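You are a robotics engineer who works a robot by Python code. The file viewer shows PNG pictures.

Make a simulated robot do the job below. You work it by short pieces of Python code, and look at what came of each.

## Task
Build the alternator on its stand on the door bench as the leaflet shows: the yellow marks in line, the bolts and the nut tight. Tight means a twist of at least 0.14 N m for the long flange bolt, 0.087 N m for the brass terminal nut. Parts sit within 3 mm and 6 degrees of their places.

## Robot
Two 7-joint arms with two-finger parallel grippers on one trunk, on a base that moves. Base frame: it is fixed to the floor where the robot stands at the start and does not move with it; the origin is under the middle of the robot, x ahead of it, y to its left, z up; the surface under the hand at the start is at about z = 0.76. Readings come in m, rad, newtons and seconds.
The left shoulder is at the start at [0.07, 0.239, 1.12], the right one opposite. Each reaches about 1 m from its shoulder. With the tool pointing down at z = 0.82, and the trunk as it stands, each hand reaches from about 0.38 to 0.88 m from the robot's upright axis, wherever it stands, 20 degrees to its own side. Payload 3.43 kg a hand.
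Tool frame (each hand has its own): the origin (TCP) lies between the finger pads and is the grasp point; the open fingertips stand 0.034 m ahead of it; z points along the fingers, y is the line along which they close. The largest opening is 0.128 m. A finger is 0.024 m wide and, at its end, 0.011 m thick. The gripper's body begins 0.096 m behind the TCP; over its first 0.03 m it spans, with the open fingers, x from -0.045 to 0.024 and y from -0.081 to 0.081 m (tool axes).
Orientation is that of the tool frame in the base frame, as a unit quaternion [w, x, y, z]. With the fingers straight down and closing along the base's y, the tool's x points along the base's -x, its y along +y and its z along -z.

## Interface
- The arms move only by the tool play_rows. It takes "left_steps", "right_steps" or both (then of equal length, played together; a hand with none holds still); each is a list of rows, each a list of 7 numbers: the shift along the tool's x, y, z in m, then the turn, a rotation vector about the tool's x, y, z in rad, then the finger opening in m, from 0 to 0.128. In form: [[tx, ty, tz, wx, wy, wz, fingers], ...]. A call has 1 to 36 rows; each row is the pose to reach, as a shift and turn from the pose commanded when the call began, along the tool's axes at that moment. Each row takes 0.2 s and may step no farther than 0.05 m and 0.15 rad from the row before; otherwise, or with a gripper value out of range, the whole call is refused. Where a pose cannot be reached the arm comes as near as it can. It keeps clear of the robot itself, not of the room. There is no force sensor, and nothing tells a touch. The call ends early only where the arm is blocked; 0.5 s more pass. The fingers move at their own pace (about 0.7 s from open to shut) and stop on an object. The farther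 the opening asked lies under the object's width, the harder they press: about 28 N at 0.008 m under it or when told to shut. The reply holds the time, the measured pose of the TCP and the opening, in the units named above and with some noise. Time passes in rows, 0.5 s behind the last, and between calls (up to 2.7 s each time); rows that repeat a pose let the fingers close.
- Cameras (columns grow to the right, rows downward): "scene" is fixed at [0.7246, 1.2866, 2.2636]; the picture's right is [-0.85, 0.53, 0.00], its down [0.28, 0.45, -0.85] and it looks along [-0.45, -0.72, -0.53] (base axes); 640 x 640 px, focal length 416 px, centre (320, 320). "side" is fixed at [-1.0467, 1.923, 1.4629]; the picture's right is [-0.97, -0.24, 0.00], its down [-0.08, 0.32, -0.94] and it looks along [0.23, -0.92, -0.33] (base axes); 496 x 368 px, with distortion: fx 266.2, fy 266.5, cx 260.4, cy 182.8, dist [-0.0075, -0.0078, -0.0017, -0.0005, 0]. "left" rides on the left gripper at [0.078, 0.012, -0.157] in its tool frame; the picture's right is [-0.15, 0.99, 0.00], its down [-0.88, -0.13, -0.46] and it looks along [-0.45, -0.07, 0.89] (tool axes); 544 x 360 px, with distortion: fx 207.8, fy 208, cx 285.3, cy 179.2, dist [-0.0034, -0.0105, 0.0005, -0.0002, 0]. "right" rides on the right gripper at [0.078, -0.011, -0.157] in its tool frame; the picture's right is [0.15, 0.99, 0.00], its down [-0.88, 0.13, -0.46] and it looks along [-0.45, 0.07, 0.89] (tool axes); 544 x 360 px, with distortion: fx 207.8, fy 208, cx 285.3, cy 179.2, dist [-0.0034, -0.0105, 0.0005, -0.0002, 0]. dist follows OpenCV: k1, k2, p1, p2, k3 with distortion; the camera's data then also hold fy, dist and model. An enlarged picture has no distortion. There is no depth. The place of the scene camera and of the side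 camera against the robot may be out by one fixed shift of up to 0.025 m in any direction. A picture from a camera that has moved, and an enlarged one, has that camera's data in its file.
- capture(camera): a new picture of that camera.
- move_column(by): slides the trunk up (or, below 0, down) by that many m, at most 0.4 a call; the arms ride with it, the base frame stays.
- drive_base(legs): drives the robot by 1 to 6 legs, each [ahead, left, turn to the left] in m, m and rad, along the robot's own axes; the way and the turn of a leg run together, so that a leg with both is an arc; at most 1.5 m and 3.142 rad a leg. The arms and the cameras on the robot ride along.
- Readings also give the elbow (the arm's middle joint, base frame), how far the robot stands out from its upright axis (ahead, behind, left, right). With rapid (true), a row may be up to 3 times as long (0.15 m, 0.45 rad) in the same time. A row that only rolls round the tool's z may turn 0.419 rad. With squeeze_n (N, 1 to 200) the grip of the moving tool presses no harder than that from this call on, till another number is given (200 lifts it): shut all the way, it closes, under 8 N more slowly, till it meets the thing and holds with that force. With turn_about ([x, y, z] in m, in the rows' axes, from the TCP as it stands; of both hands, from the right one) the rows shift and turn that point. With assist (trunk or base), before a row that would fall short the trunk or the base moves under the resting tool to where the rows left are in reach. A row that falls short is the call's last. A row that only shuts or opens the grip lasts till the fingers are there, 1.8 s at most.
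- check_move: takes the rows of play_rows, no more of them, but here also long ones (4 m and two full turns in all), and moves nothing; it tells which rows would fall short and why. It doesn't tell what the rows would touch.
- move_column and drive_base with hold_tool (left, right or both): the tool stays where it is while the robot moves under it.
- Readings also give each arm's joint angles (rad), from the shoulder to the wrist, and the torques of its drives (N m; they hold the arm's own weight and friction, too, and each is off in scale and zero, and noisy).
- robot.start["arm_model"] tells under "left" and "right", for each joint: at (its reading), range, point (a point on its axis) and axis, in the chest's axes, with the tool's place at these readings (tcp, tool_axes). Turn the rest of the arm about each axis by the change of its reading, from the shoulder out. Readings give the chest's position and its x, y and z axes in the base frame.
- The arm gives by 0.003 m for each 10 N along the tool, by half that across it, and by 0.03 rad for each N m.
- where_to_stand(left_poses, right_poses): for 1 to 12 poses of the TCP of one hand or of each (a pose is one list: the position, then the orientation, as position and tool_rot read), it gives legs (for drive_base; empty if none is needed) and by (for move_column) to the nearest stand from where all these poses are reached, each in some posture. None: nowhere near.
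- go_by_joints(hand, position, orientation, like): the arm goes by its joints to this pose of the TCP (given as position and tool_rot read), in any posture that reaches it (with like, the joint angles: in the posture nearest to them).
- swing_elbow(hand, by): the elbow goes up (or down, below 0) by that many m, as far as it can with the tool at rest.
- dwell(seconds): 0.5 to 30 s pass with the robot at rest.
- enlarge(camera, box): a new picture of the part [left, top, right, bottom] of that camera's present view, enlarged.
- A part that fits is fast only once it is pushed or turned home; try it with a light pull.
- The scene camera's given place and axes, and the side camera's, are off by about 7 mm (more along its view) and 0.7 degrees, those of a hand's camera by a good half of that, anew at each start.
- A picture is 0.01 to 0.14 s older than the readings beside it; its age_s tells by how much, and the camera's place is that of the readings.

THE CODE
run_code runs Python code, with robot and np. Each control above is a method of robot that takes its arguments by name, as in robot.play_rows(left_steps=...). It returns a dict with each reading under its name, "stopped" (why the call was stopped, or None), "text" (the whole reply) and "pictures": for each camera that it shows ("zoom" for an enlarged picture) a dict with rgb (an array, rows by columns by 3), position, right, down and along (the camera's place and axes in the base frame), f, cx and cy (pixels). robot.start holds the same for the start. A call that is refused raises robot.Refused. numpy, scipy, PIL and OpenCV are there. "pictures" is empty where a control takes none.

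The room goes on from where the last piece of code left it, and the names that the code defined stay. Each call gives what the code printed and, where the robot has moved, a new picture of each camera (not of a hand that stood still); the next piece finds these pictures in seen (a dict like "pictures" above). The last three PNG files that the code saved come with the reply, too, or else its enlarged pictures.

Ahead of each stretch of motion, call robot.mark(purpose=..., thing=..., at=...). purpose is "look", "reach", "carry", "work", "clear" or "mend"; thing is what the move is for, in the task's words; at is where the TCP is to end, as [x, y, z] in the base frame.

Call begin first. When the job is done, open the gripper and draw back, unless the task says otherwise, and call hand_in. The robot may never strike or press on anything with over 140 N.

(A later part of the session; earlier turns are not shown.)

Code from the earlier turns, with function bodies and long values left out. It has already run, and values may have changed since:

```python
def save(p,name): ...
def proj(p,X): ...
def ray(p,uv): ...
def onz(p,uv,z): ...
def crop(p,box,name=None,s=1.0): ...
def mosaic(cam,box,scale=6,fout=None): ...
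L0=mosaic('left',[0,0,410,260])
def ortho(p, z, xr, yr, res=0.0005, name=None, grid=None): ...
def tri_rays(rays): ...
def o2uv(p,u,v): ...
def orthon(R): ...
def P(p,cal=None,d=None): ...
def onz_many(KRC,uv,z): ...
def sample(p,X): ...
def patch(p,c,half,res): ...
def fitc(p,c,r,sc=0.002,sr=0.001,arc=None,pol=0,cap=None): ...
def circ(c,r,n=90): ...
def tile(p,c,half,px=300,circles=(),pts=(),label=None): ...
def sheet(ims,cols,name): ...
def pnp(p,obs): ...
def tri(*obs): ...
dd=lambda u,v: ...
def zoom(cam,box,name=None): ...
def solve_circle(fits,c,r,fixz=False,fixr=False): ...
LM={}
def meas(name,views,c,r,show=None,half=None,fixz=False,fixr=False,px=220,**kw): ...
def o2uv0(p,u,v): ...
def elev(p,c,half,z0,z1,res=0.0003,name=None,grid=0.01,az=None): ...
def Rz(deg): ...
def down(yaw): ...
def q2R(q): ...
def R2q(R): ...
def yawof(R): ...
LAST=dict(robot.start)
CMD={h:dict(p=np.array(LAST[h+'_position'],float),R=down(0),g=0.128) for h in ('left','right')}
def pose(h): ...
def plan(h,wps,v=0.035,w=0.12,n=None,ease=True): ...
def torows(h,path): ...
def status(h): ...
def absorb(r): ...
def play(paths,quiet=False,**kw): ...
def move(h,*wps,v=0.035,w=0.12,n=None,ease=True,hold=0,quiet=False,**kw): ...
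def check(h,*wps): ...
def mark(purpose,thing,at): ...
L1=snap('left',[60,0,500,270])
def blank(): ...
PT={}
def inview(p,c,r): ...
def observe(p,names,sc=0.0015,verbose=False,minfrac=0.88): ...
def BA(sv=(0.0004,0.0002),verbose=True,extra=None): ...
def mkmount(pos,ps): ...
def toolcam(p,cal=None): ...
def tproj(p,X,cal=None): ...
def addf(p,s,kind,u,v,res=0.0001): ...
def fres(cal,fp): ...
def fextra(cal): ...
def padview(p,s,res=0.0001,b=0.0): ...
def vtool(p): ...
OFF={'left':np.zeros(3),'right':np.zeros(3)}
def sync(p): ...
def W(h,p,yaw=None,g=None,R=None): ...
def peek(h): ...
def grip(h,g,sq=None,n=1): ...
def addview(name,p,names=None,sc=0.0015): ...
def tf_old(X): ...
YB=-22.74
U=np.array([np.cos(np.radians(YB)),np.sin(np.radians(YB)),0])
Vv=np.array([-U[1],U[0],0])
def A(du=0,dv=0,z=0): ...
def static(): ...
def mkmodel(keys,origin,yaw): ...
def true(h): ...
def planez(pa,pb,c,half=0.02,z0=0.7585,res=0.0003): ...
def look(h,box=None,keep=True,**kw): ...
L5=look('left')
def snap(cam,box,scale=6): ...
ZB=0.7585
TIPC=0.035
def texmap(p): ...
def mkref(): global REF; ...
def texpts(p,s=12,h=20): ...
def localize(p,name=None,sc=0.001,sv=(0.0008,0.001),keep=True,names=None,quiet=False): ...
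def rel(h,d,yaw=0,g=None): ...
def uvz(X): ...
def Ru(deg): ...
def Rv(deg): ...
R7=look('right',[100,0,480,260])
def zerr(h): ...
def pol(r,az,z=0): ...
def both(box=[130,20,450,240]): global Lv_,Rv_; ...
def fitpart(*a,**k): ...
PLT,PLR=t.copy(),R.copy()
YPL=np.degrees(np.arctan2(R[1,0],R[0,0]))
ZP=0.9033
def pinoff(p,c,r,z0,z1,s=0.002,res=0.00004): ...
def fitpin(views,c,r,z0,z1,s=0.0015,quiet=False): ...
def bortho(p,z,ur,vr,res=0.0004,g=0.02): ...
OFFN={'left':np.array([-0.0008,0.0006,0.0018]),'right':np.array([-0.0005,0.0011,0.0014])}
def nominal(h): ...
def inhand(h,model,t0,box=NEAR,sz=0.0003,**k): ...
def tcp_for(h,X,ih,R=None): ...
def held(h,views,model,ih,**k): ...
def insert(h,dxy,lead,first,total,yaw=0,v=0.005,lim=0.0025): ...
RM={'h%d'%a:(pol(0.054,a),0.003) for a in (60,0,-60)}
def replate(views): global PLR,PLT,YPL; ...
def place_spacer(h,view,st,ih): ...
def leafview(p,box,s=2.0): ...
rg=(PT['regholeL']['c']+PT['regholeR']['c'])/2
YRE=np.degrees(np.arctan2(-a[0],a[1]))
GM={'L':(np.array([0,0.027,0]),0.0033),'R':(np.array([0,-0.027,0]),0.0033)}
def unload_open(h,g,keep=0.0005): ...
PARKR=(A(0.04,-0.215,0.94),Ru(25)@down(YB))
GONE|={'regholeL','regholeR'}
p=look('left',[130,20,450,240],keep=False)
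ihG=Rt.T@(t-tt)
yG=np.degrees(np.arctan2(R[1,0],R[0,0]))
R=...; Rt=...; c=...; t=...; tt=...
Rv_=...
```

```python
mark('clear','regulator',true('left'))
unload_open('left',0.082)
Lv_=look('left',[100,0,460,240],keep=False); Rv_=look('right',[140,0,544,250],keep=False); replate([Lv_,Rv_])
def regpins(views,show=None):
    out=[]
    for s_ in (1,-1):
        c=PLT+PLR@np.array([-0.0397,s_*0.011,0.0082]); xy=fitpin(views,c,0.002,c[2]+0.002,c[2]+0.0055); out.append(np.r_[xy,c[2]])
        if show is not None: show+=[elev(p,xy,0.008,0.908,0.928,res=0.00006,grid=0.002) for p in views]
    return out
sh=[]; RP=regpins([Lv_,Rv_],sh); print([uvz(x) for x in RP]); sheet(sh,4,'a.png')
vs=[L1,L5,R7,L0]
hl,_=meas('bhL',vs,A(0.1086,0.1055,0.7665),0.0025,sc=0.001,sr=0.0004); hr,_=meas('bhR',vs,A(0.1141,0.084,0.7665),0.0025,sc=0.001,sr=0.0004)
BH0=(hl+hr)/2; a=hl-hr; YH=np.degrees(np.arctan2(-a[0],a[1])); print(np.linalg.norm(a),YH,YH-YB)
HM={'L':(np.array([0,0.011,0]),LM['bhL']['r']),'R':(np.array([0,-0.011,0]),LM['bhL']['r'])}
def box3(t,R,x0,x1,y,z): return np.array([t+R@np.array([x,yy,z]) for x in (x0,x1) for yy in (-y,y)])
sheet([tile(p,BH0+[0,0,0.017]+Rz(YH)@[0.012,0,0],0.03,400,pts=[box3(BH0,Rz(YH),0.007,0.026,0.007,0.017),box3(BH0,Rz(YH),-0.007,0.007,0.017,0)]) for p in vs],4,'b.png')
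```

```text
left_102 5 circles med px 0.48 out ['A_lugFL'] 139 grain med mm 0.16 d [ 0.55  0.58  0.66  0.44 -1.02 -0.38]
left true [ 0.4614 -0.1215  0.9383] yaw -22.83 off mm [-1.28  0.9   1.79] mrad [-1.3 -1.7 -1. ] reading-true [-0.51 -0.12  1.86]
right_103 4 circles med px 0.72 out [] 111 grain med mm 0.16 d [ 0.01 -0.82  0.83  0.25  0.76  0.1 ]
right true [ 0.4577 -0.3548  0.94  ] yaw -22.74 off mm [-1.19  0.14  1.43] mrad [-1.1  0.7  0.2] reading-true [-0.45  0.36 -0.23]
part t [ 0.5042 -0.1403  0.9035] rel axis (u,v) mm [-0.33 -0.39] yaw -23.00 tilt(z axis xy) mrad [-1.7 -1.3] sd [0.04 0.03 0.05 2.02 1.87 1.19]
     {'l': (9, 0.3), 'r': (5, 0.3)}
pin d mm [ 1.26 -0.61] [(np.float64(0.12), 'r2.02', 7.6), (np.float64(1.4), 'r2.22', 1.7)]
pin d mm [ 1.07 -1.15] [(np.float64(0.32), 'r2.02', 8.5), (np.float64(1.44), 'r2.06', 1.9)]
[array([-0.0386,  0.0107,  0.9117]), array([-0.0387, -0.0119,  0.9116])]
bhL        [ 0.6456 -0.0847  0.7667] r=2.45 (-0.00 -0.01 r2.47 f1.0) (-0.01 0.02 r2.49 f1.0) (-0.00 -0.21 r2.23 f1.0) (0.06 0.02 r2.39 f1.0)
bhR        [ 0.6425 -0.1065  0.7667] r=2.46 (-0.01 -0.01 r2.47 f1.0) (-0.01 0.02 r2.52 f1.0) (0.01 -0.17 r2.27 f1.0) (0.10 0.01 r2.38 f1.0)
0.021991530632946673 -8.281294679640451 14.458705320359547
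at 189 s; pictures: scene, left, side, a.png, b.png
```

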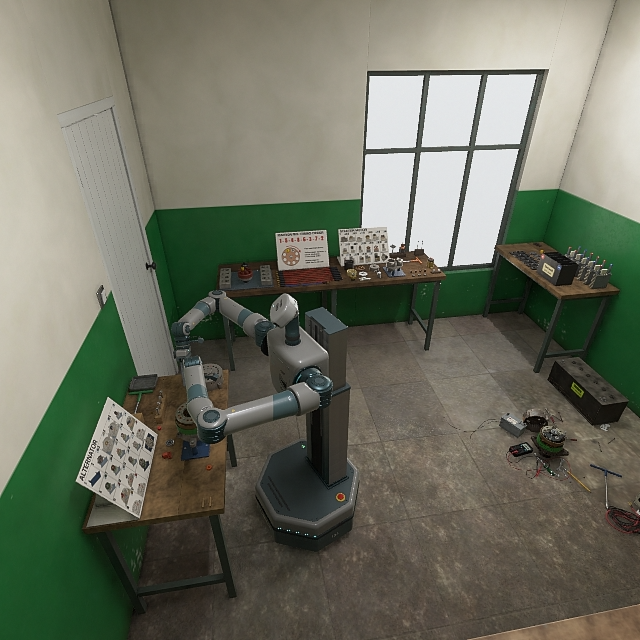

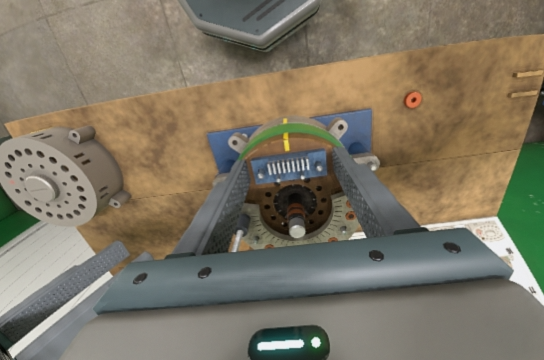

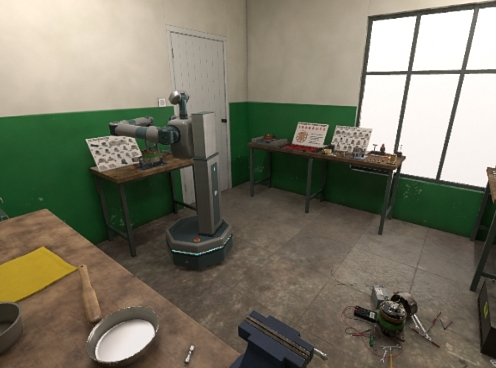

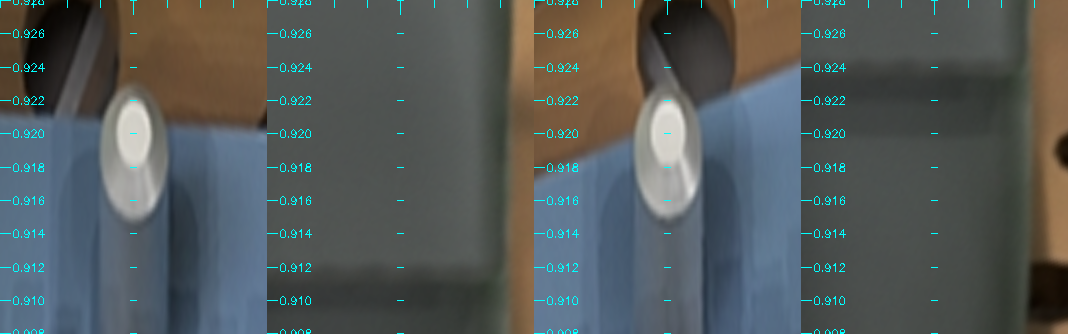

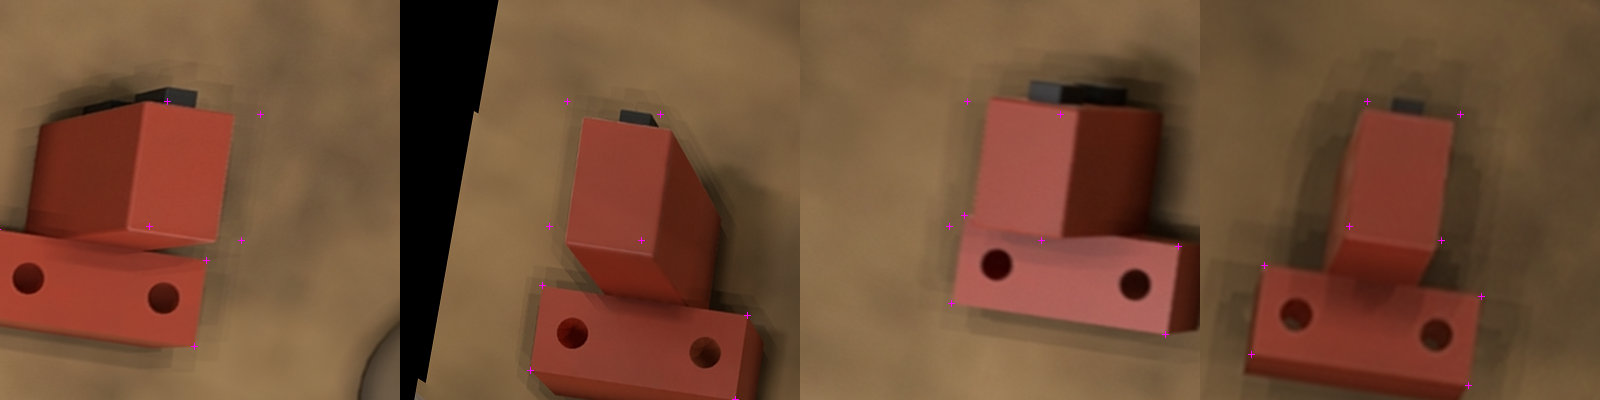

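```python
LREL=Lv_; c=true('left'); gp=BH0+Rz(YH)@np.array([0.016,0,0]); tg=np.array([gp[0],gp[1],ZB+0.0095+TIPC])
mark('reach','brush holder',tg)
move('left',W('left',[c[0],c[1],0.975]),W('left',A(-0.02,0.05,1.0),-20,0.06),W('left',A(0.10,0.10,0.985),-11,0.032),W('left',[gp[0],gp[1],0.88],YH,0.028),W('left',tg+[0,0,0.015]),W('left',tg),v=0.035)
Rv_=look('right',[140,0,544,250],keep=False); replate([LREL,Rv_]); sh=[]; RP=regpins([LREL,Rv_],sh); print([uvz(x) for x in RP]); sheet(sh,4,'b.png')
p=look('left',[130,20,450,240],keep=False); t,R=fitpart(HM,[p],BH0,Rz(YH),sig_t=(0.003,0.003,0.0002),sig_r=(1e-3,1e-3,0.03),minfrac=0.5); tt,Rt=vtool(p); print(Rt.T@(t-tt))
sheet([tile(p,t,0.04,400,[(t+R@m[0],m[1]) for m in HM.values()])],1,'a.png')
```

```text
left p [ 0.6594 -0.0983  0.8035] yaw -8.1 err mm [-1.8  0.5  2.3] mrad [0.1 2.  2.3] g 0.0285 
   q [ 1.46 -0.02 -1.6   1.15 -1.66  1.5  -2.12] tau [30.06, -1.81, 8.85, 0.05, -0.02, -0.09, 0.03] elbow [0.4961, 0.1981, 1.0678]
right_104 5 circles med px 0.46 out [] 114 grain med mm 0.15 d [ 0.23 -0.9   0.95  0.22  0.72  0.11]
right true [ 0.4577 -0.3548  0.9398] yaw -22.74 off mm [-1.22  0.13  1.19] mrad [-1.1  0.7  0.1] reading-true [-0.42  0.27 -0.29]
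part t [ 0.5042 -0.1403  0.9035] rel axis (u,v) mm [-0.33 -0.39] yaw -23.02 tilt(z axis xy) mrad [-1.4 -1. ] sd [0.04 0.03 0.05 2.06 1.92 1.2 ]
     {'l': (9, 0.4), 'r': (5, 0.5)}
pin d mm [-0.83  0.15] [(np.float64(0.16), 'r2.02', 7.6), (np.float64(-0.82), 'r1.92', 7.9)]
pin d mm [-0.76  0.1 ] [(np.float64(0.36), 'r2.02', 8.7), (np.float64(-0.74), 'r1.96', 3.7)]
[array([-0.0408,  0.0106,  0.9117]), array([-0.0408, -0.0114,  0.9116])]
left_105 2 circles med px 3.98 out ['A_lugBL'] 19 grain med mm 0.24 d [-0.93  0.15 -0.46  0.11 -0.1  -0.16]
left true [ 0.6604 -0.0986  0.8028] yaw -8.14 off mm [-0.73  0.2   1.62] mrad [-1.  -1.5  2.5] reading-true [-1.02  0.33  0.67]
part t [ 0.6441 -0.0957  0.7667] rel axis (u,v) mm [111.42  94.82] yaw -8.30 tilt(z axis xy) mrad [-0. -0.] sd [0.09 0.06 0.2  1.   1.   5.28]
     {'l': (2, 0.1)}
[0.0167 0.0006 0.0361]
at 193 s; pictures: scene, left, side, b.png, a.png
```

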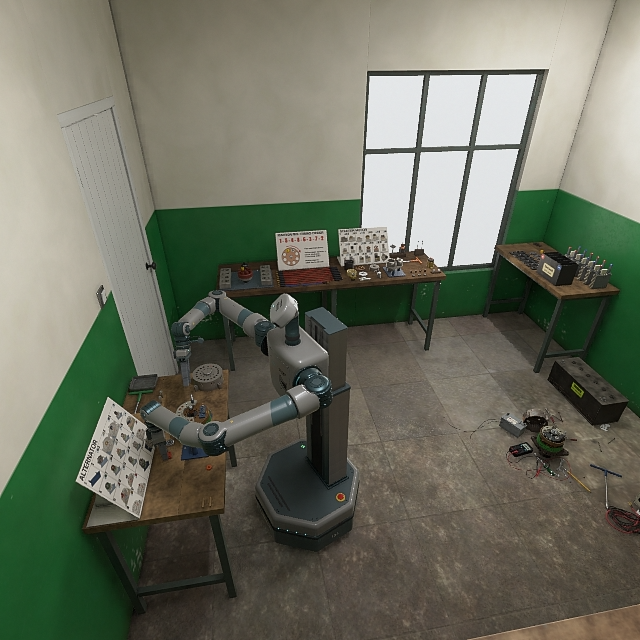

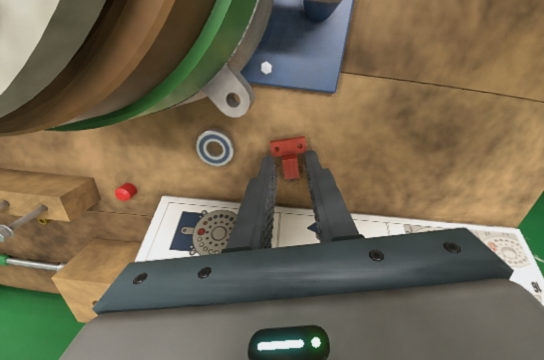

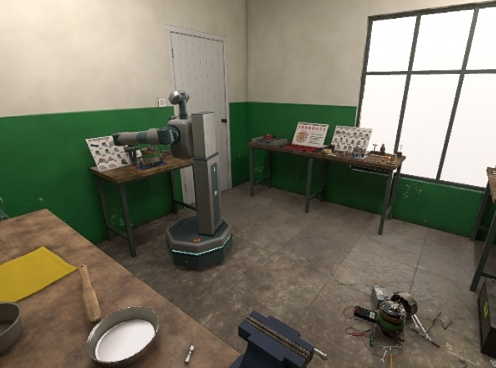

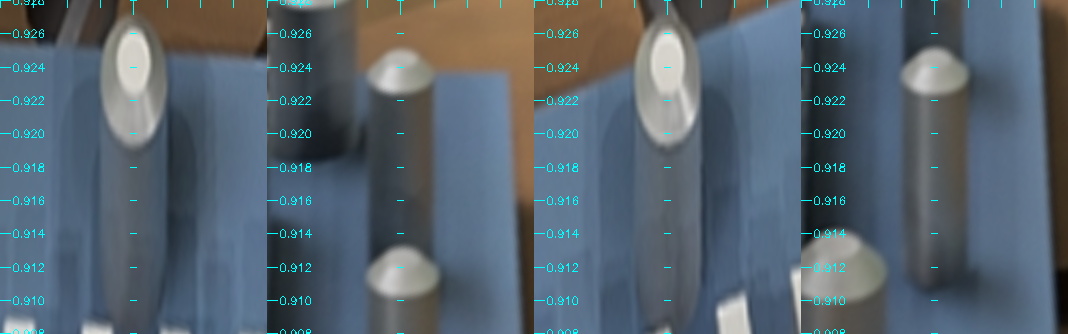

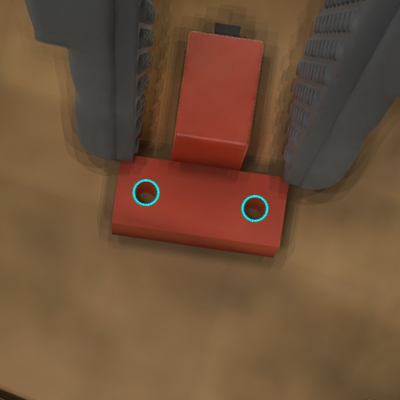

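```python
grip('left',0.0,sq=20)
p=look('left',[130,20,450,240],keep=False); t,R=fitpart(HM,[p],BH0,Rz(YH),sig_t=(0.003,0.003,0.0002),sig_r=(1e-3,1e-3,0.03),minfrac=0.5); tt,Rt=vtool(p); ihH=Rt.T@(t-tt); yH=np.degrees(np.arctan2(R[1,0],R[0,0])); print(ihH)
PM0=(RP[0]+RP[1])/2; a=RP[0]-RP[1]; YPIN=np.degrees(np.arctan2(-a[0],a[1])); print(YPIN)
if 0.011<LAST['left_gripper_width']<0.015:
    c=true('left'); Rg=Rz(YPIN-yH)@CMD['left']['R']; tg=np.r_[PM0[:2],0.9245+0.004+0.0082]-Rg@ihH; nominal('left'); OFF['left'][1]=0.0002
    mark('carry','brush holder',tg)
    move('left',W('left',[c[0],c[1],0.88]),W('left',A(0.10,0.095,0.985)),W('left',A(0.0,0.05,1.012),R=Rg),W('left',tg-0.002*U+0.003*Vv+[0,0,0.03]),W('left',tg),v=0.03)
    Lv_=look('left',[100,0,460,240],keep=False); Rv_=look('right',[140,0,544,250],keep=False); tt,Rt=vtool(Lv_)
    t,R=fitpart(HM,[Lv_],tt+Rt@ihH,Rz(YPIN),sig_t=(0.003,0.003,0.0002),sig_r=(0.003,0.003,0.03),minfrac=0.5)
    for k,x in zip('LR',RP): print(np.round((t+R@HM[k][0]-x)*1e3,2))
    sheet([tile(Lv_,t,0.04,450,[(t+R@m[0],m[1]) for m in HM.values()]),elev(Rv_,RP[1],0.035,0.90,0.96,res=0.00013,grid=0.005)],2,'a.png')
```

```text
left opening 0.0133 t 193.7
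left_106 2 circles med px 4.17 out ['A_lugBL'] 21 grain med mm 0.18 d [-0.88  0.39 -0.4  -0.41  0.19  0.05]
left true [ 0.6607 -0.0992  0.8025] yaw -8.07 off mm [-0.45 -0.39  1.31] mrad [1.  1.3 3.7] reading-true [-1.51  1.62  0.39]
part t [ 0.6444 -0.0968  0.7667] rel axis (u,v) mm [112.21  93.92] yaw -8.24 tilt(z axis xy) mrad [-0. -0.] sd [0.09 0.06 0.2  1.   1.   5.27]
     {'l': (2, 0.1)}
[0.0164 0.0001 0.0358]
-22.816772549134285
left p [ 0.4811 -0.1318  0.9728] yaw -23.0 err mm [-1.6 -0.5  2.1] mrad [-0.8  6.3 -1.8] g 0.0132 
   q [ 1.68 -0.   -1.44  1.7  -1.45  1.68 -1.82] tau [25.47, 0.22, 9.3, -0.83, -0.11, -0.06, 0.07] elbow [0.493, 0.2069, 1.1693]
left_107 6 circles med px 0.77 out [] 202 grain med mm 0.18 d [ 0.08 -0.34 -0.32  0.3  -1.02  0.69]
left true [ 0.4819 -0.1316  0.9722] yaw -22.87 off mm [-0.84 -0.26  1.47] mrad [-1.5  2.9 -0.3] reading-true [-0.79 -0.25  0.61]
right_108 4 circles med px 0.67 out [] 102 grain med mm 0.20 d [ 0.05 -0.76  0.85  0.23  0.77  0.12]
right true [ 0.4577 -0.3548  0.9398] yaw -22.74 off mm [-1.21  0.13  1.18] mrad [-1.1  0.9  0.2] reading-true [-0.53  0.37 -0.18]
part t [ 0.4667 -0.1252  0.9364] rel axis (u,v) mm [-40.73  -0.92] yaw -22.93 tilt(z axis xy) mrad [-0. -0.] sd [0.08 0.07 0.2  3.   3.   5.35]
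     {'l': (2, 0.0)}
[-0.11 -0.53 24.73]
[-0.14 -0.5  24.76]
at 197 s; pictures: scene, left, side, a.png
```

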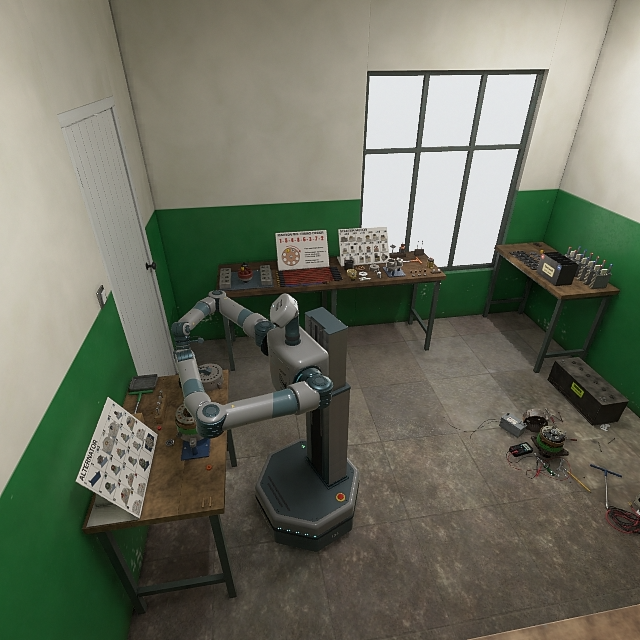

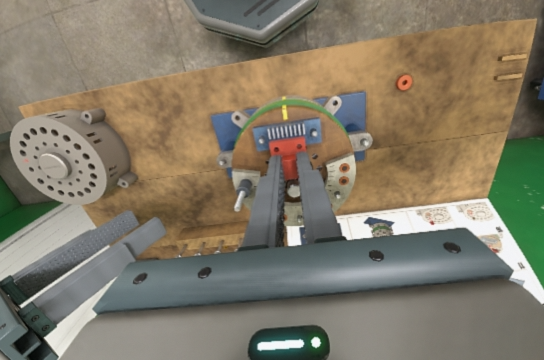

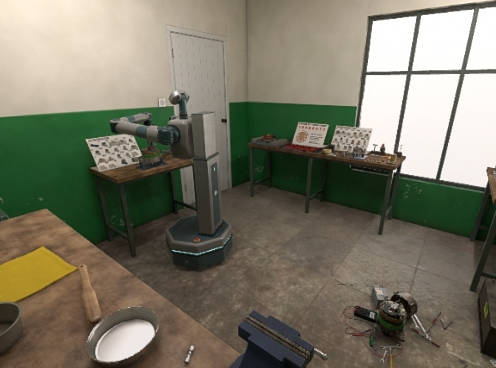

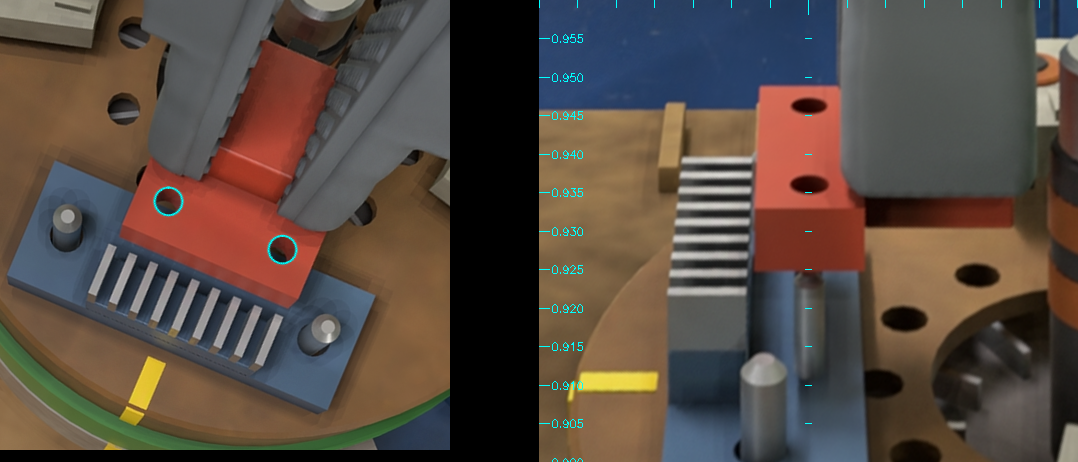

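```python
mark('carry','brush holder',true('left')+[0,0.0005,-0.0165])
if insert('left',[0.0003,0.0005],0.002,0.009,0.0175,yaw=0.1):
    Lv_=look('left',[100,0,460,240],keep=False); Rv_=look('right',[140,0,544,250],keep=False); tt,Rt=vtool(Lv_); print('base top z',(tt+Rt@ihH)[2])
    sheet([tile(Lv_,tt+Rt@ihH,0.04,450),elev(Rv_,RP[1]-0.006*Vv,0.035,0.90,0.96,res=0.00013,grid=0.005)],2,'a.png')
```

```text
stage 1 lag mm 1.0
stage 2 lag mm 0.7
left_109 6 circles med px 0.59 out ['A_lugFL'] 181 grain med mm 0.18 d [-0.16  0.87 -0.09  0.33 -2.25 -0.28]
left true [ 0.4825 -0.1308  0.9554] yaw -22.86 off mm [-0.52 -0.04  2.17] mrad [-0.5  2.3 -1.8] reading-true [-1.01 -0.57  0.01]
right_110 4 circles med px 0.68 out [] 128 grain med mm 0.17 d [ 0.05 -0.74  0.89  0.22  0.76  0.09]
right true [ 0.4576 -0.3547  0.9399] yaw -22.74 off mm [-1.31  0.2   1.31] mrad [-1.2  0.8  0.2] reading-true [-0.52  0.3  -0.21]
base top z 0.9196038218091169
at 199 s; pictures: scene, left, side, a.png
```

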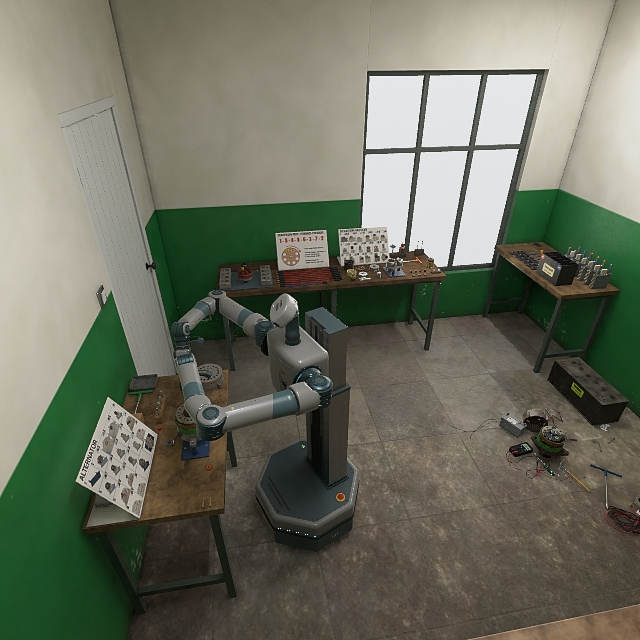

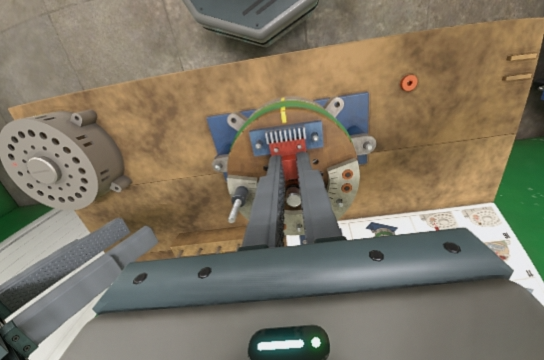

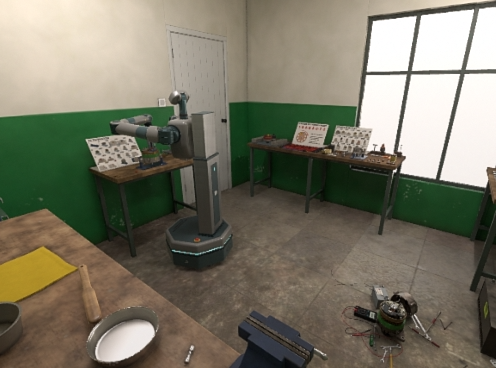

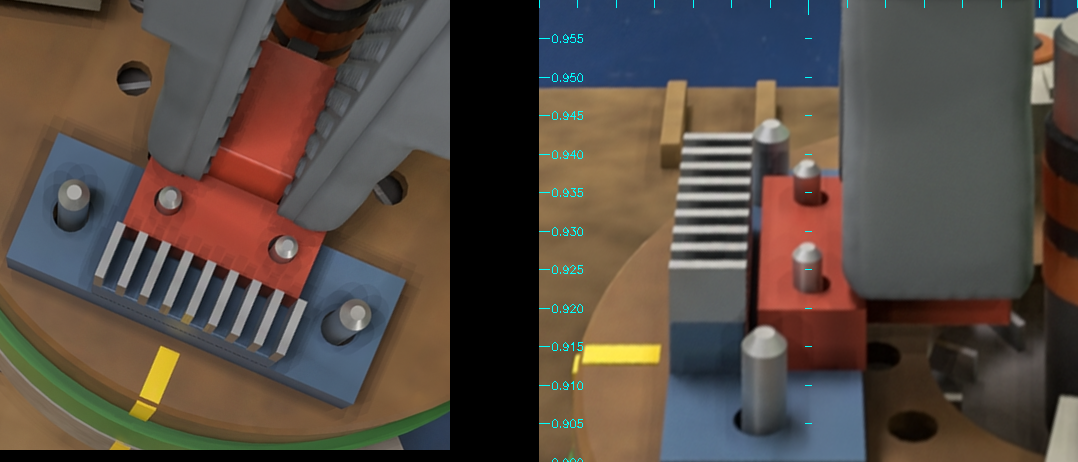

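```python
mark('work','brush holder',true('left'))
move('left',rel('left',[0,0,-0.006]),n=3,hold=1,quiet=True)
Lv_=look('left',[130,20,450,240],keep=False); tt,Rt=vtool(Lv_); print('base top z',(tt+Rt@ihH)[2])
mark('clear','brush holder',true('left'))
unload_open('left',0.026)
Lv_=look('left',[100,0,460,240],keep=False); Rv_=look('right',[140,0,544,250],keep=False); replate([Lv_,Rv_])
sheet([tile(Lv_,tt+Rt@ihH,0.04,450),elev(Rv_,RP[1]-0.006*Vv,0.035,0.90,0.96,res=0.00013,grid=0.005)],2,'a.png')
```

```text
left_111 5 circles med px 0.56 out ['A_lugFL'] 143 grain med mm 0.18 d [-0.2   0.9  -0.04  0.33 -2.17 -0.27]
left true [ 0.4823 -0.1308  0.9552] yaw -22.85 off mm [-0.69  0.04  8.02] mrad [-1.6  1.2 -1.7] reading-true [-0.94 -0.65 -0.04]
base top z 0.9194294837873181
left_112 6 circles med px 0.67 out ['A_lugFL'] 170 grain med mm 0.17 d [ 0.25  0.19 -0.32  0.7  -0.87  1.32]
left true [ 0.4826 -0.1304  0.9545] yaw -22.86 off mm [-0.43  0.38  1.58] mrad [-0.2  3.3 -1.9] reading-true [-0.6  -0.5   1.18]
right_113 4 circles med px 0.64 out [] 110 grain med mm 0.19 d [ 0.   -0.75  0.85  0.23  0.81  0.06]
right true [ 0.4577 -0.3548  0.94  ] yaw -22.74 off mm [-1.2   0.1   1.36] mrad [-1.1  0.9  0.2] reading-true [-0.43  0.3  -0.26]
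part t [ 0.5042 -0.1403  0.9035] rel axis (u,v) mm [-0.3  -0.37] yaw -23.08 tilt(z axis xy) mrad [-1.1 -0.9] sd [0.1  0.11 0.11 5.63 3.13 3.14]
     {'l': (1, 0.0), 'r': (3, 0.0)}
at 201 s; pictures: scene, left, side, a.png
```

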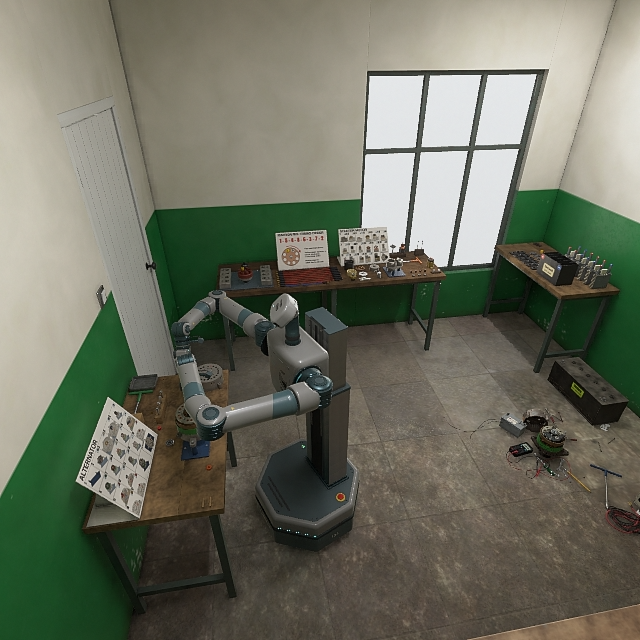

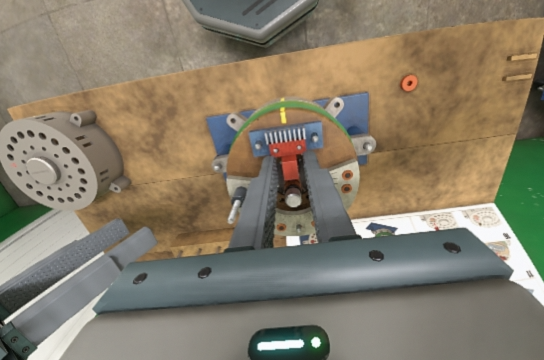

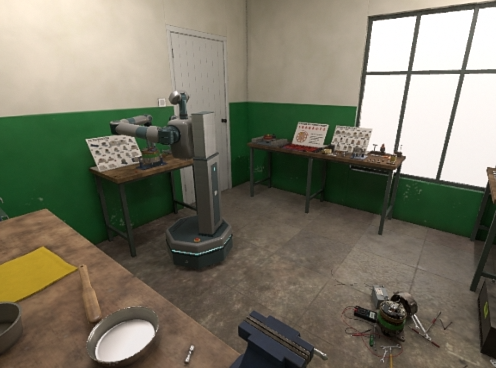

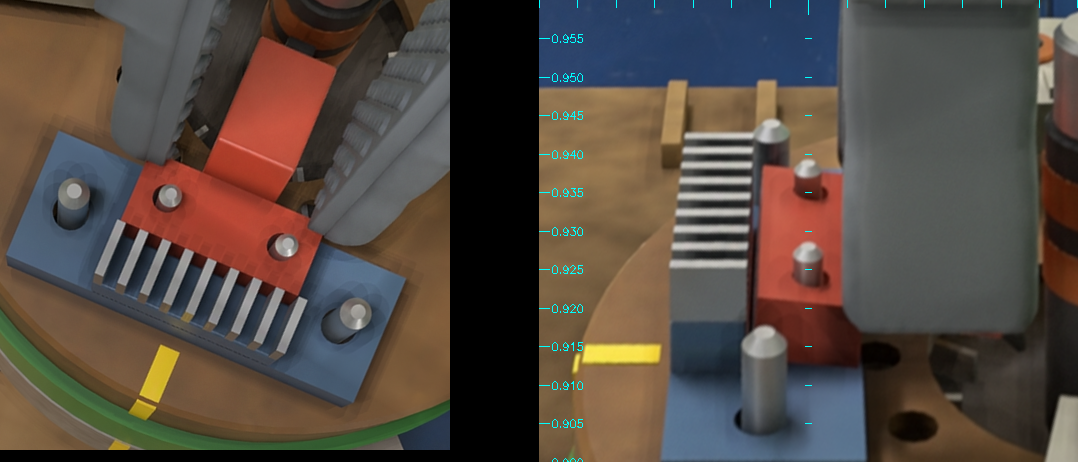

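```python
c=true('left'); sb=PT['smallbearI']['c'].copy(); tg=np.array([sb[0],sb[1],ZB+0.002+TIPC]); nominal('left')
mark('reach','small bearing',tg)
move('left',W('left',[c[0],c[1],0.99]),W('left',A(0.02,0.02,1.008),g=0.036),W('left',A(0.11,0.026,0.985),g=0.048),W('left',[sb[0],sb[1],0.90],YB),W('left',tg+[0,0,0.015]),W('left',tg),v=0.033)
Rv_=look('right',[140,0,544,250],keep=False)
p=look('left',[100,0,460,240],keep=False)
sheet([elev(Rv_,A(-0.025,-0.007),0.035,0.895,0.96,res=0.00008,grid=0.005,az=np.radians(YB+90)),tile(p,sb,0.05,400,[(sb,0.0175)])],2,'a.png')
```

```text
left p [ 0.6236 -0.1634  0.7947] yaw -23.1 err mm [-2.1  0.1  1. ] mrad [ 2.  -0.4 -5.7] g 0.0481 
   q [ 1.45 -0.14 -1.62  1.12 -1.67  1.49 -2.28] tau [28.47, -2.42, 8.25, 0.06, -0.13, -0.03, 0.03] elbow [0.4846, 0.1487, 1.0649]
right_114 4 circles med px 0.65 out [] 91 grain med mm 0.16 d [ 0.22 -0.91  0.89  0.24  0.74  0.05]
right true [ 0.4577 -0.3549  0.9398] yaw -22.74 off mm [-1.25  0.03  1.15] mrad [-1.   0.8  0.1] reading-true [-0.49  0.37 -0.25]
left_115 0 circles med px 0.00 out [] 5 grain med mm 0.11 d [ 0.04  0.02 -0.1   0.    0.38 -0.  ]
left true [ 0.6242 -0.1637  0.7954] yaw -22.95 off mm [-1.51 -0.21  1.7 ] mrad [ 0.9 -2.5 -3.7] reading-true [-0.62  0.3  -0.7 ]
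at 205 s; pictures: scene, left, side, a.png
```

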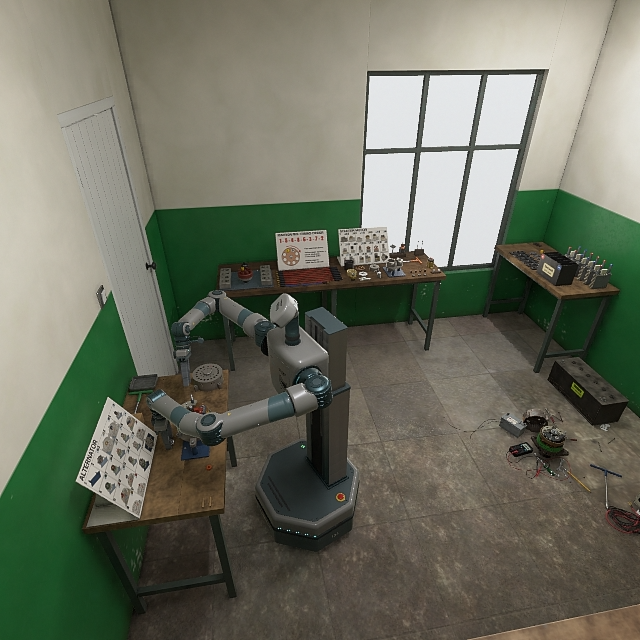

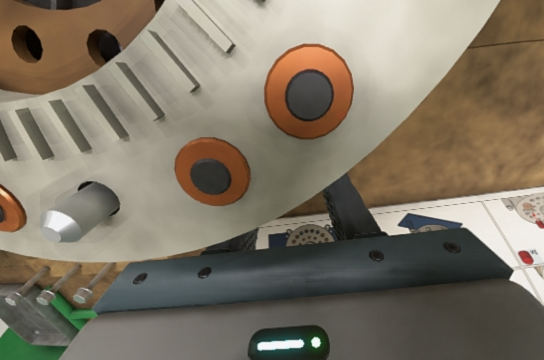

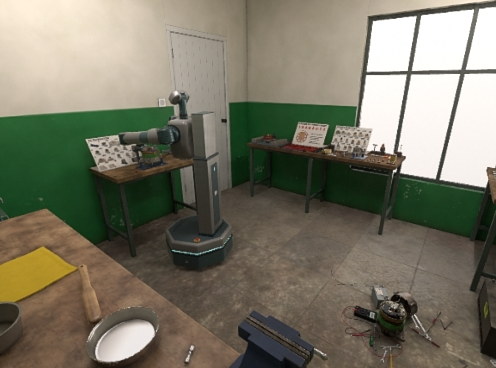

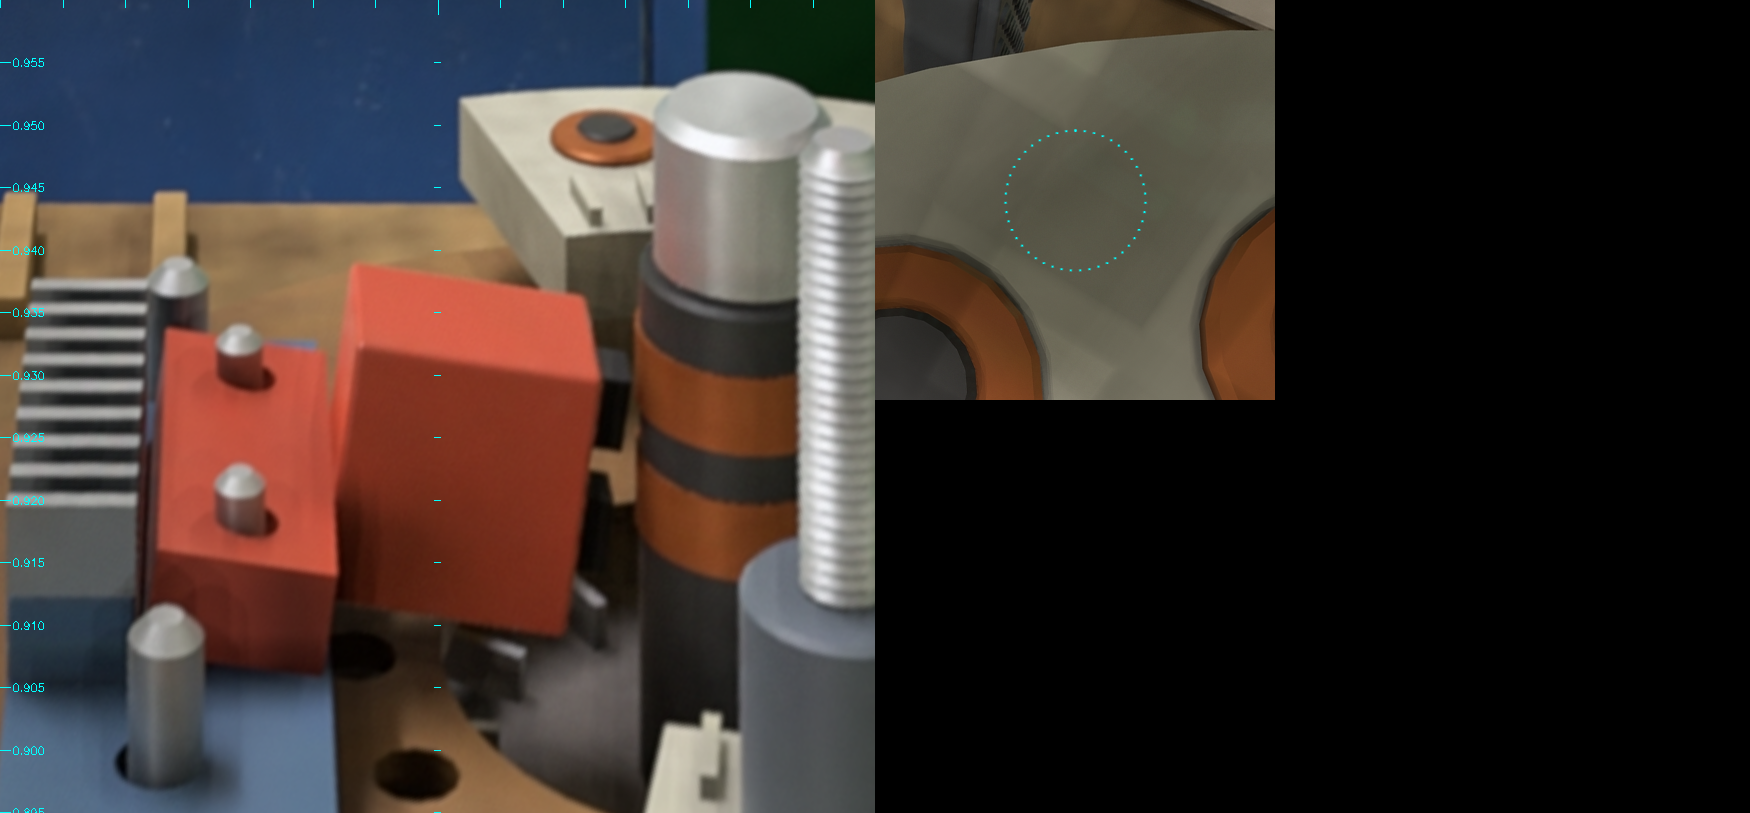

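```python
c=true('left'); nominal('left'); OFF['left'][1]=0.0001; tg=A(-0.0233,-0.0004,0.9575)
mark('mend','brush holder',tg)
move('left',W('left',[c[0],c[1],0.90]),W('left',A(0.11,0.026,0.985),g=0.04),W('left',A(0.0,0.01,1.005),g=0.03),W('left',tg+[0,0,0.03],YPIN),W('left',tg,g=0.026),v=0.033,quiet=True)
grip('left',0.0,sq=200)
Lv_=look('left',[130,20,450,240],keep=False); Rv_=look('right',[300,40,544,220],keep=False)
def side(p=None,name='a.png'): return elev(p or Rv_,A(-0.03,-0.017),0.03,0.895,0.945,res=0.0001,grid=0.005,az=np.radians(YB+90))
im0=side()
c=true('left'); Pv=A(-0.0413,-0.0004,0.9125); Pn=A(-0.0408,-0.0004,0.9135); Rr_=Rv(-7.5)
move('left',W('left',Pn+Rr_@(c-Pv),R=Rr_@CMD['left']['R']),n=5)
Lv_=look('left',[130,20,450,240],keep=False); Rv_=look('right',[300,40,544,220],keep=False)
sheet([im0,side()],2,'a.png')
```

```text
left opening 0.0131 t 208.4
left_116 5 circles med px 0.80 out ['A_lugFL'] 154 grain med mm 0.19 d [-0.45  0.55 -0.37 -0.59 -1.12  0.08]
left true [ 0.4831 -0.1309  0.9579] yaw -22.90 off mm [-0.67  0.64  2.18] mrad [-1.6 -7.5 -1.5] reading-true [-0.83  0.47  0.42]
right_117 3 circles med px 0.34 out [] 30 grain med mm 0.17 d [ 0.29 -0.8   0.68  0.11  0.73 -0.22]
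right true [ 0.4575 -0.355   0.94  ] yaw -22.75 off mm [-1.42 -0.06  1.4 ] mrad [-1.   0.7 -0.1] reading-true [-0.31  0.56 -0.5 ]
left p [ 0.4775 -0.1285  0.9619] yaw -22.9 err mm [-1.2  0.9  3.3] mrad [-1.3  4.6 -1.5] g 0.0131 
   q [ 1.68  0.03 -1.47  1.84 -1.57  1.62 -1.73] tau [26.23, -0.45, 9.76, -1.71, -0.16, 0.0, 0.03] elbow [0.496, 0.2185, 1.1708]
left_118 5 circles med px 0.59 out ['A_lugFL'] 162 grain med mm 0.18 d [-0.6   0.62 -0.54 -0.43 -1.63  0.56]
left true [ 0.4782 -0.1284  0.9607] yaw -22.88 off mm [-0.51  0.97  2.04] mrad [-2.7  0.9 -1.2] reading-true [-0.66 -0.11  1.21]
right_119 3 circles med px 0.50 out [] 31 grain med mm 0.14 d [ 0.27 -0.71  0.76  0.2   0.77 -0.24]
right true [ 0.4575 -0.3548  0.9401] yaw -22.75 off mm [-1.41  0.08  1.45] mrad [-1.1  0.9 -0. ] reading-true [-0.32  0.52 -0.45]
at 210 s; pictures: scene, left, side, a.png
```

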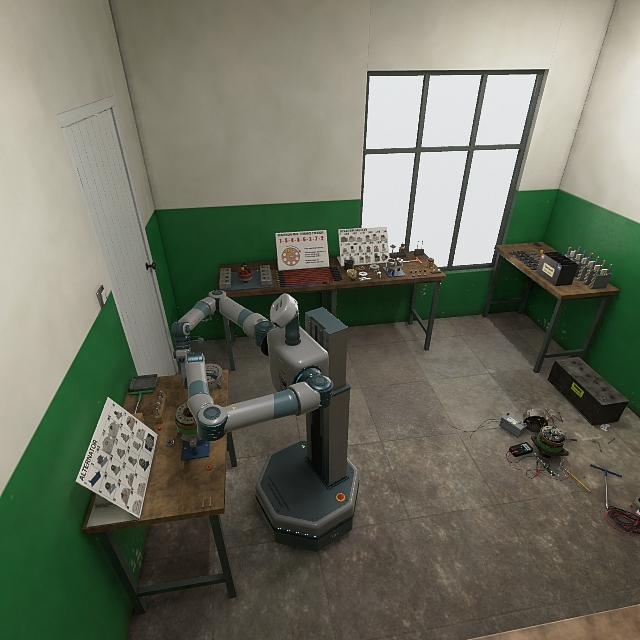

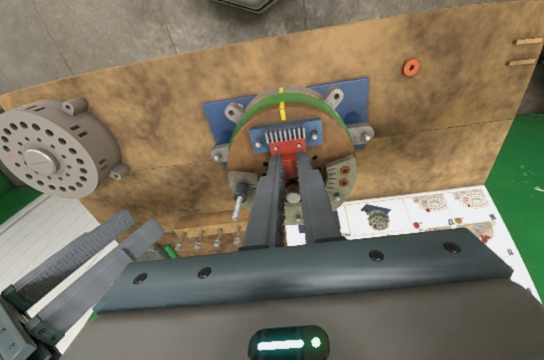

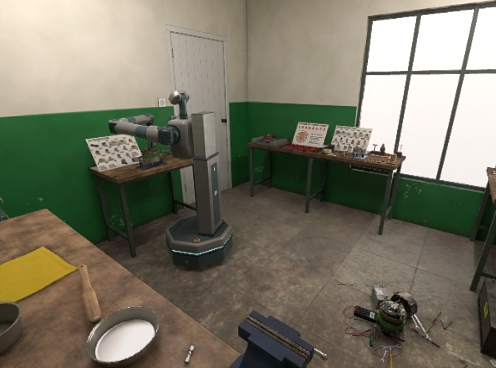

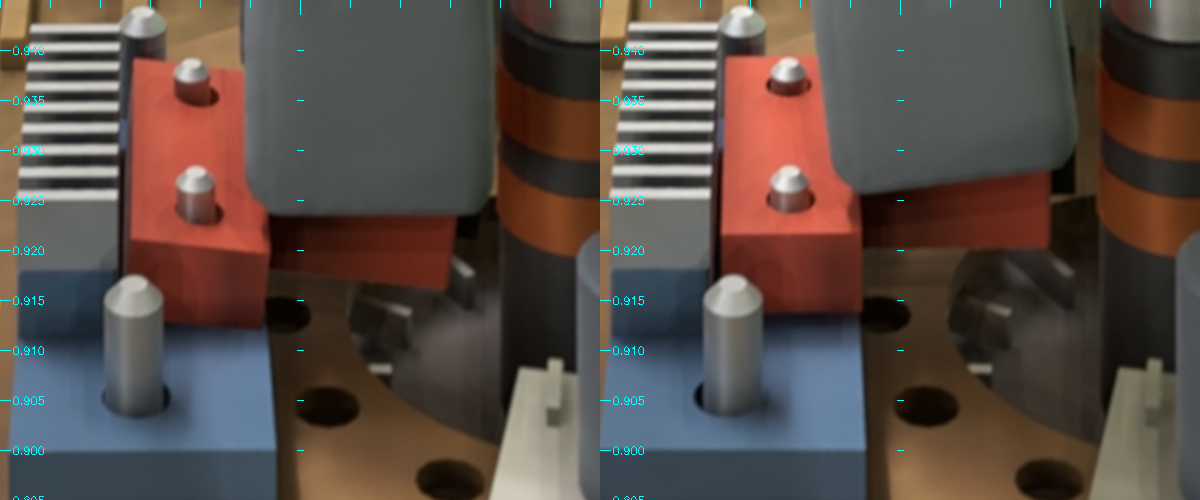

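```python
mark('mend','brush holder',true('left')+[0,0,0.014])
move('left',rel('left',[0,0,0.014]),n=4,quiet=True)
Lv_=look('left',[130,20,450,240],keep=False); Rv_=look('right',[300,40,544,220],keep=False); im0=side()
t,R=fitpart(HM,[Lv_,Rv_],A(-0.0408,-0.0004,0.9355),Rz(YPIN),sig_t=(0.003,0.003,0.002),sig_r=(0.003,0.003,0.03),minfrac=0.5); tt,Rt=vtool(Lv_); ihH=Rt.T@(t-tt)
d=A(-0.0407,-0.0004,0.9196)-t; print(d)
mark('mend','brush holder',true('left')+d)
if np.linalg.norm(d[:2])<0.002 and insert('left',d,0.001,0.008,-d[2]+0.0008):
    move('left',rel('left',[0,0,-0.008]),n=3,hold=2,quiet=True)
    Lv_=look('left',[130,20,450,240],keep=False); Rv_=look('right',[300,40,544,220],keep=False); tt,Rt=vtool(Lv_); print('base top',uvz(tt+Rt@ihH))
    sheet([im0,side()],2,'a.png')
```

```text
left_120 5 circles med px 0.65 out ['A_lugFL'] 164 grain med mm 0.19 d [-0.69  0.13  0.02 -0.54 -0.65  1.31]
left true [ 0.4782 -0.1288  0.9743] yaw -22.90 off mm [-0.49  0.58  1.7 ] mrad [-3.6 -0.  -1.5] reading-true [-1.17 -0.42  0.76]
right_121 3 circles med px 0.41 out [] 31 grain med mm 0.16 d [ 0.3  -0.77  0.58  0.05  0.66 -0.23]
right true [ 0.4575 -0.355   0.9399] yaw -22.76 off mm [-1.41 -0.09  1.34] mrad [-1.   0.8 -0.2] reading-true [-0.22  0.59 -0.44]
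part t [ 0.4672 -0.1241  0.9351] rel axis (u,v) mm [-40.67   0.21] yaw -22.90 tilt(z axis xy) mrad [-0.2 -0.5] sd [0.06 0.06 0.09 2.96 2.99 5.7 ]
     {'l': (2, 0.5), 'r': (2, 2.7)}
[-0.0003 -0.0005 -0.0155]
stage 1 lag mm 1.0
stage 2 lag mm 0.7
left_122 5 circles med px 0.49 out ['A_lugFL'] 161 grain med mm 0.18 d [ 0.09  0.38  1.09 -0.13 -1.65  0.21]
left true [ 0.4774 -0.1294  0.958 ] yaw -22.84 off mm [-1.02  0.48  9.69] mrad [-2.5 -0.  -0.4] reading-true [-0.68 -0.58  0.76]
right_123 3 circles med px 0.68 out [] 34 grain med mm 0.16 d [ 0.21 -0.69  0.62  0.09  0.79 -0.29]
right true [ 0.457  -0.3546  0.94  ] yaw -22.74 off mm [-1.89  0.26  1.4 ] mrad [-1.3  0.5 -0. ] reading-true [-0.45 -0.06  0.5 ]
base top [-0.0412 -0.0007  0.9188]
at 215 s; pictures: scene, side, a.png
```

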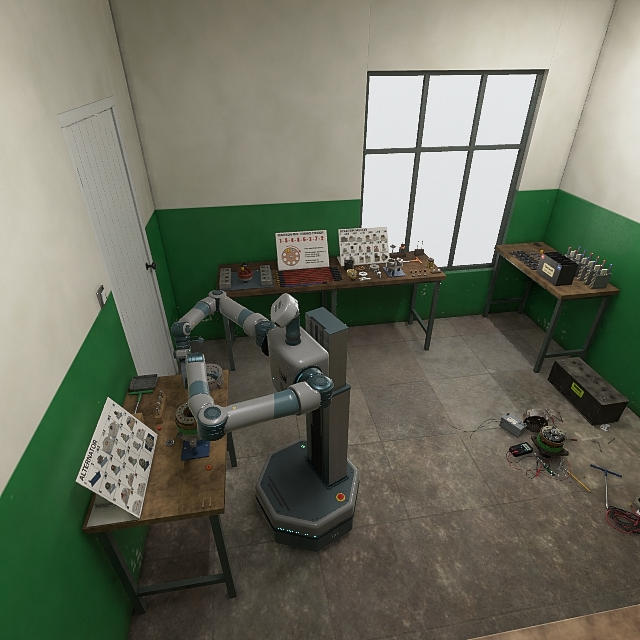

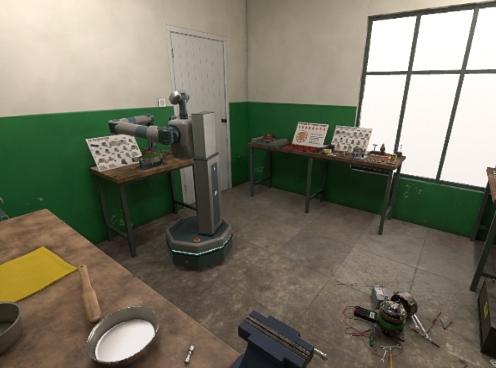

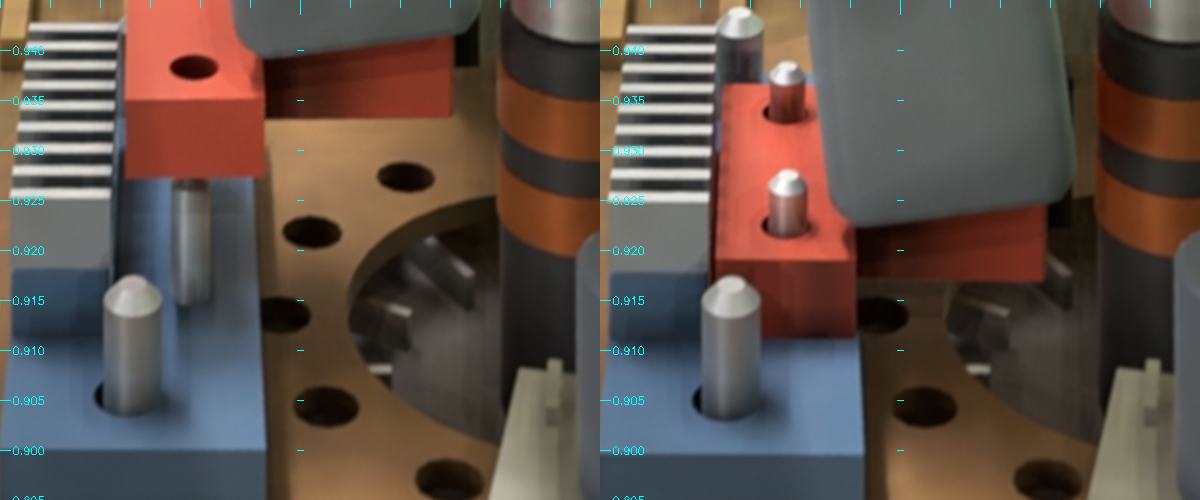

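```python
mark('mend','brush holder',true('left')+[0,0,0.0015])
move('left',rel('left',0.0008*U+[0,0,0.0098]),n=4,quiet=True)
Lv_=look('left',[130,20,450,240],keep=False); Rv_=look('right',[300,40,544,220],keep=False); tt,Rt=vtool(Lv_); print('base top',uvz(tt+Rt@ihH))
sheet([side()],1,'a.png')
```

```text
left_124 5 circles med px 0.86 out ['A_lugFL'] 159 grain med mm 0.20 d [-0.97 -0.38 -0.2  -0.02 -1.37  0.21]
left true [ 0.478  -0.1299  0.9587] yaw -22.90 off mm [-1.13  0.3   0.54] mrad [-3.   0.5 -1.5] reading-true [-0.91 -0.78  0.72]
right_125 3 circles med px 0.33 out [] 31 grain med mm 0.15 d [ 0.23 -0.74  0.56  0.06  0.79 -0.23]
right true [ 0.4576 -0.3551  0.9401] yaw -22.76 off mm [-1.32 -0.22  1.5 ] mrad [-1.   1.  -0.1] reading-true [-0.01  1.22  0.3 ]
base top [-0.0404 -0.0009  0.9195]
at 216 s; pictures: scene, side, a.png
```

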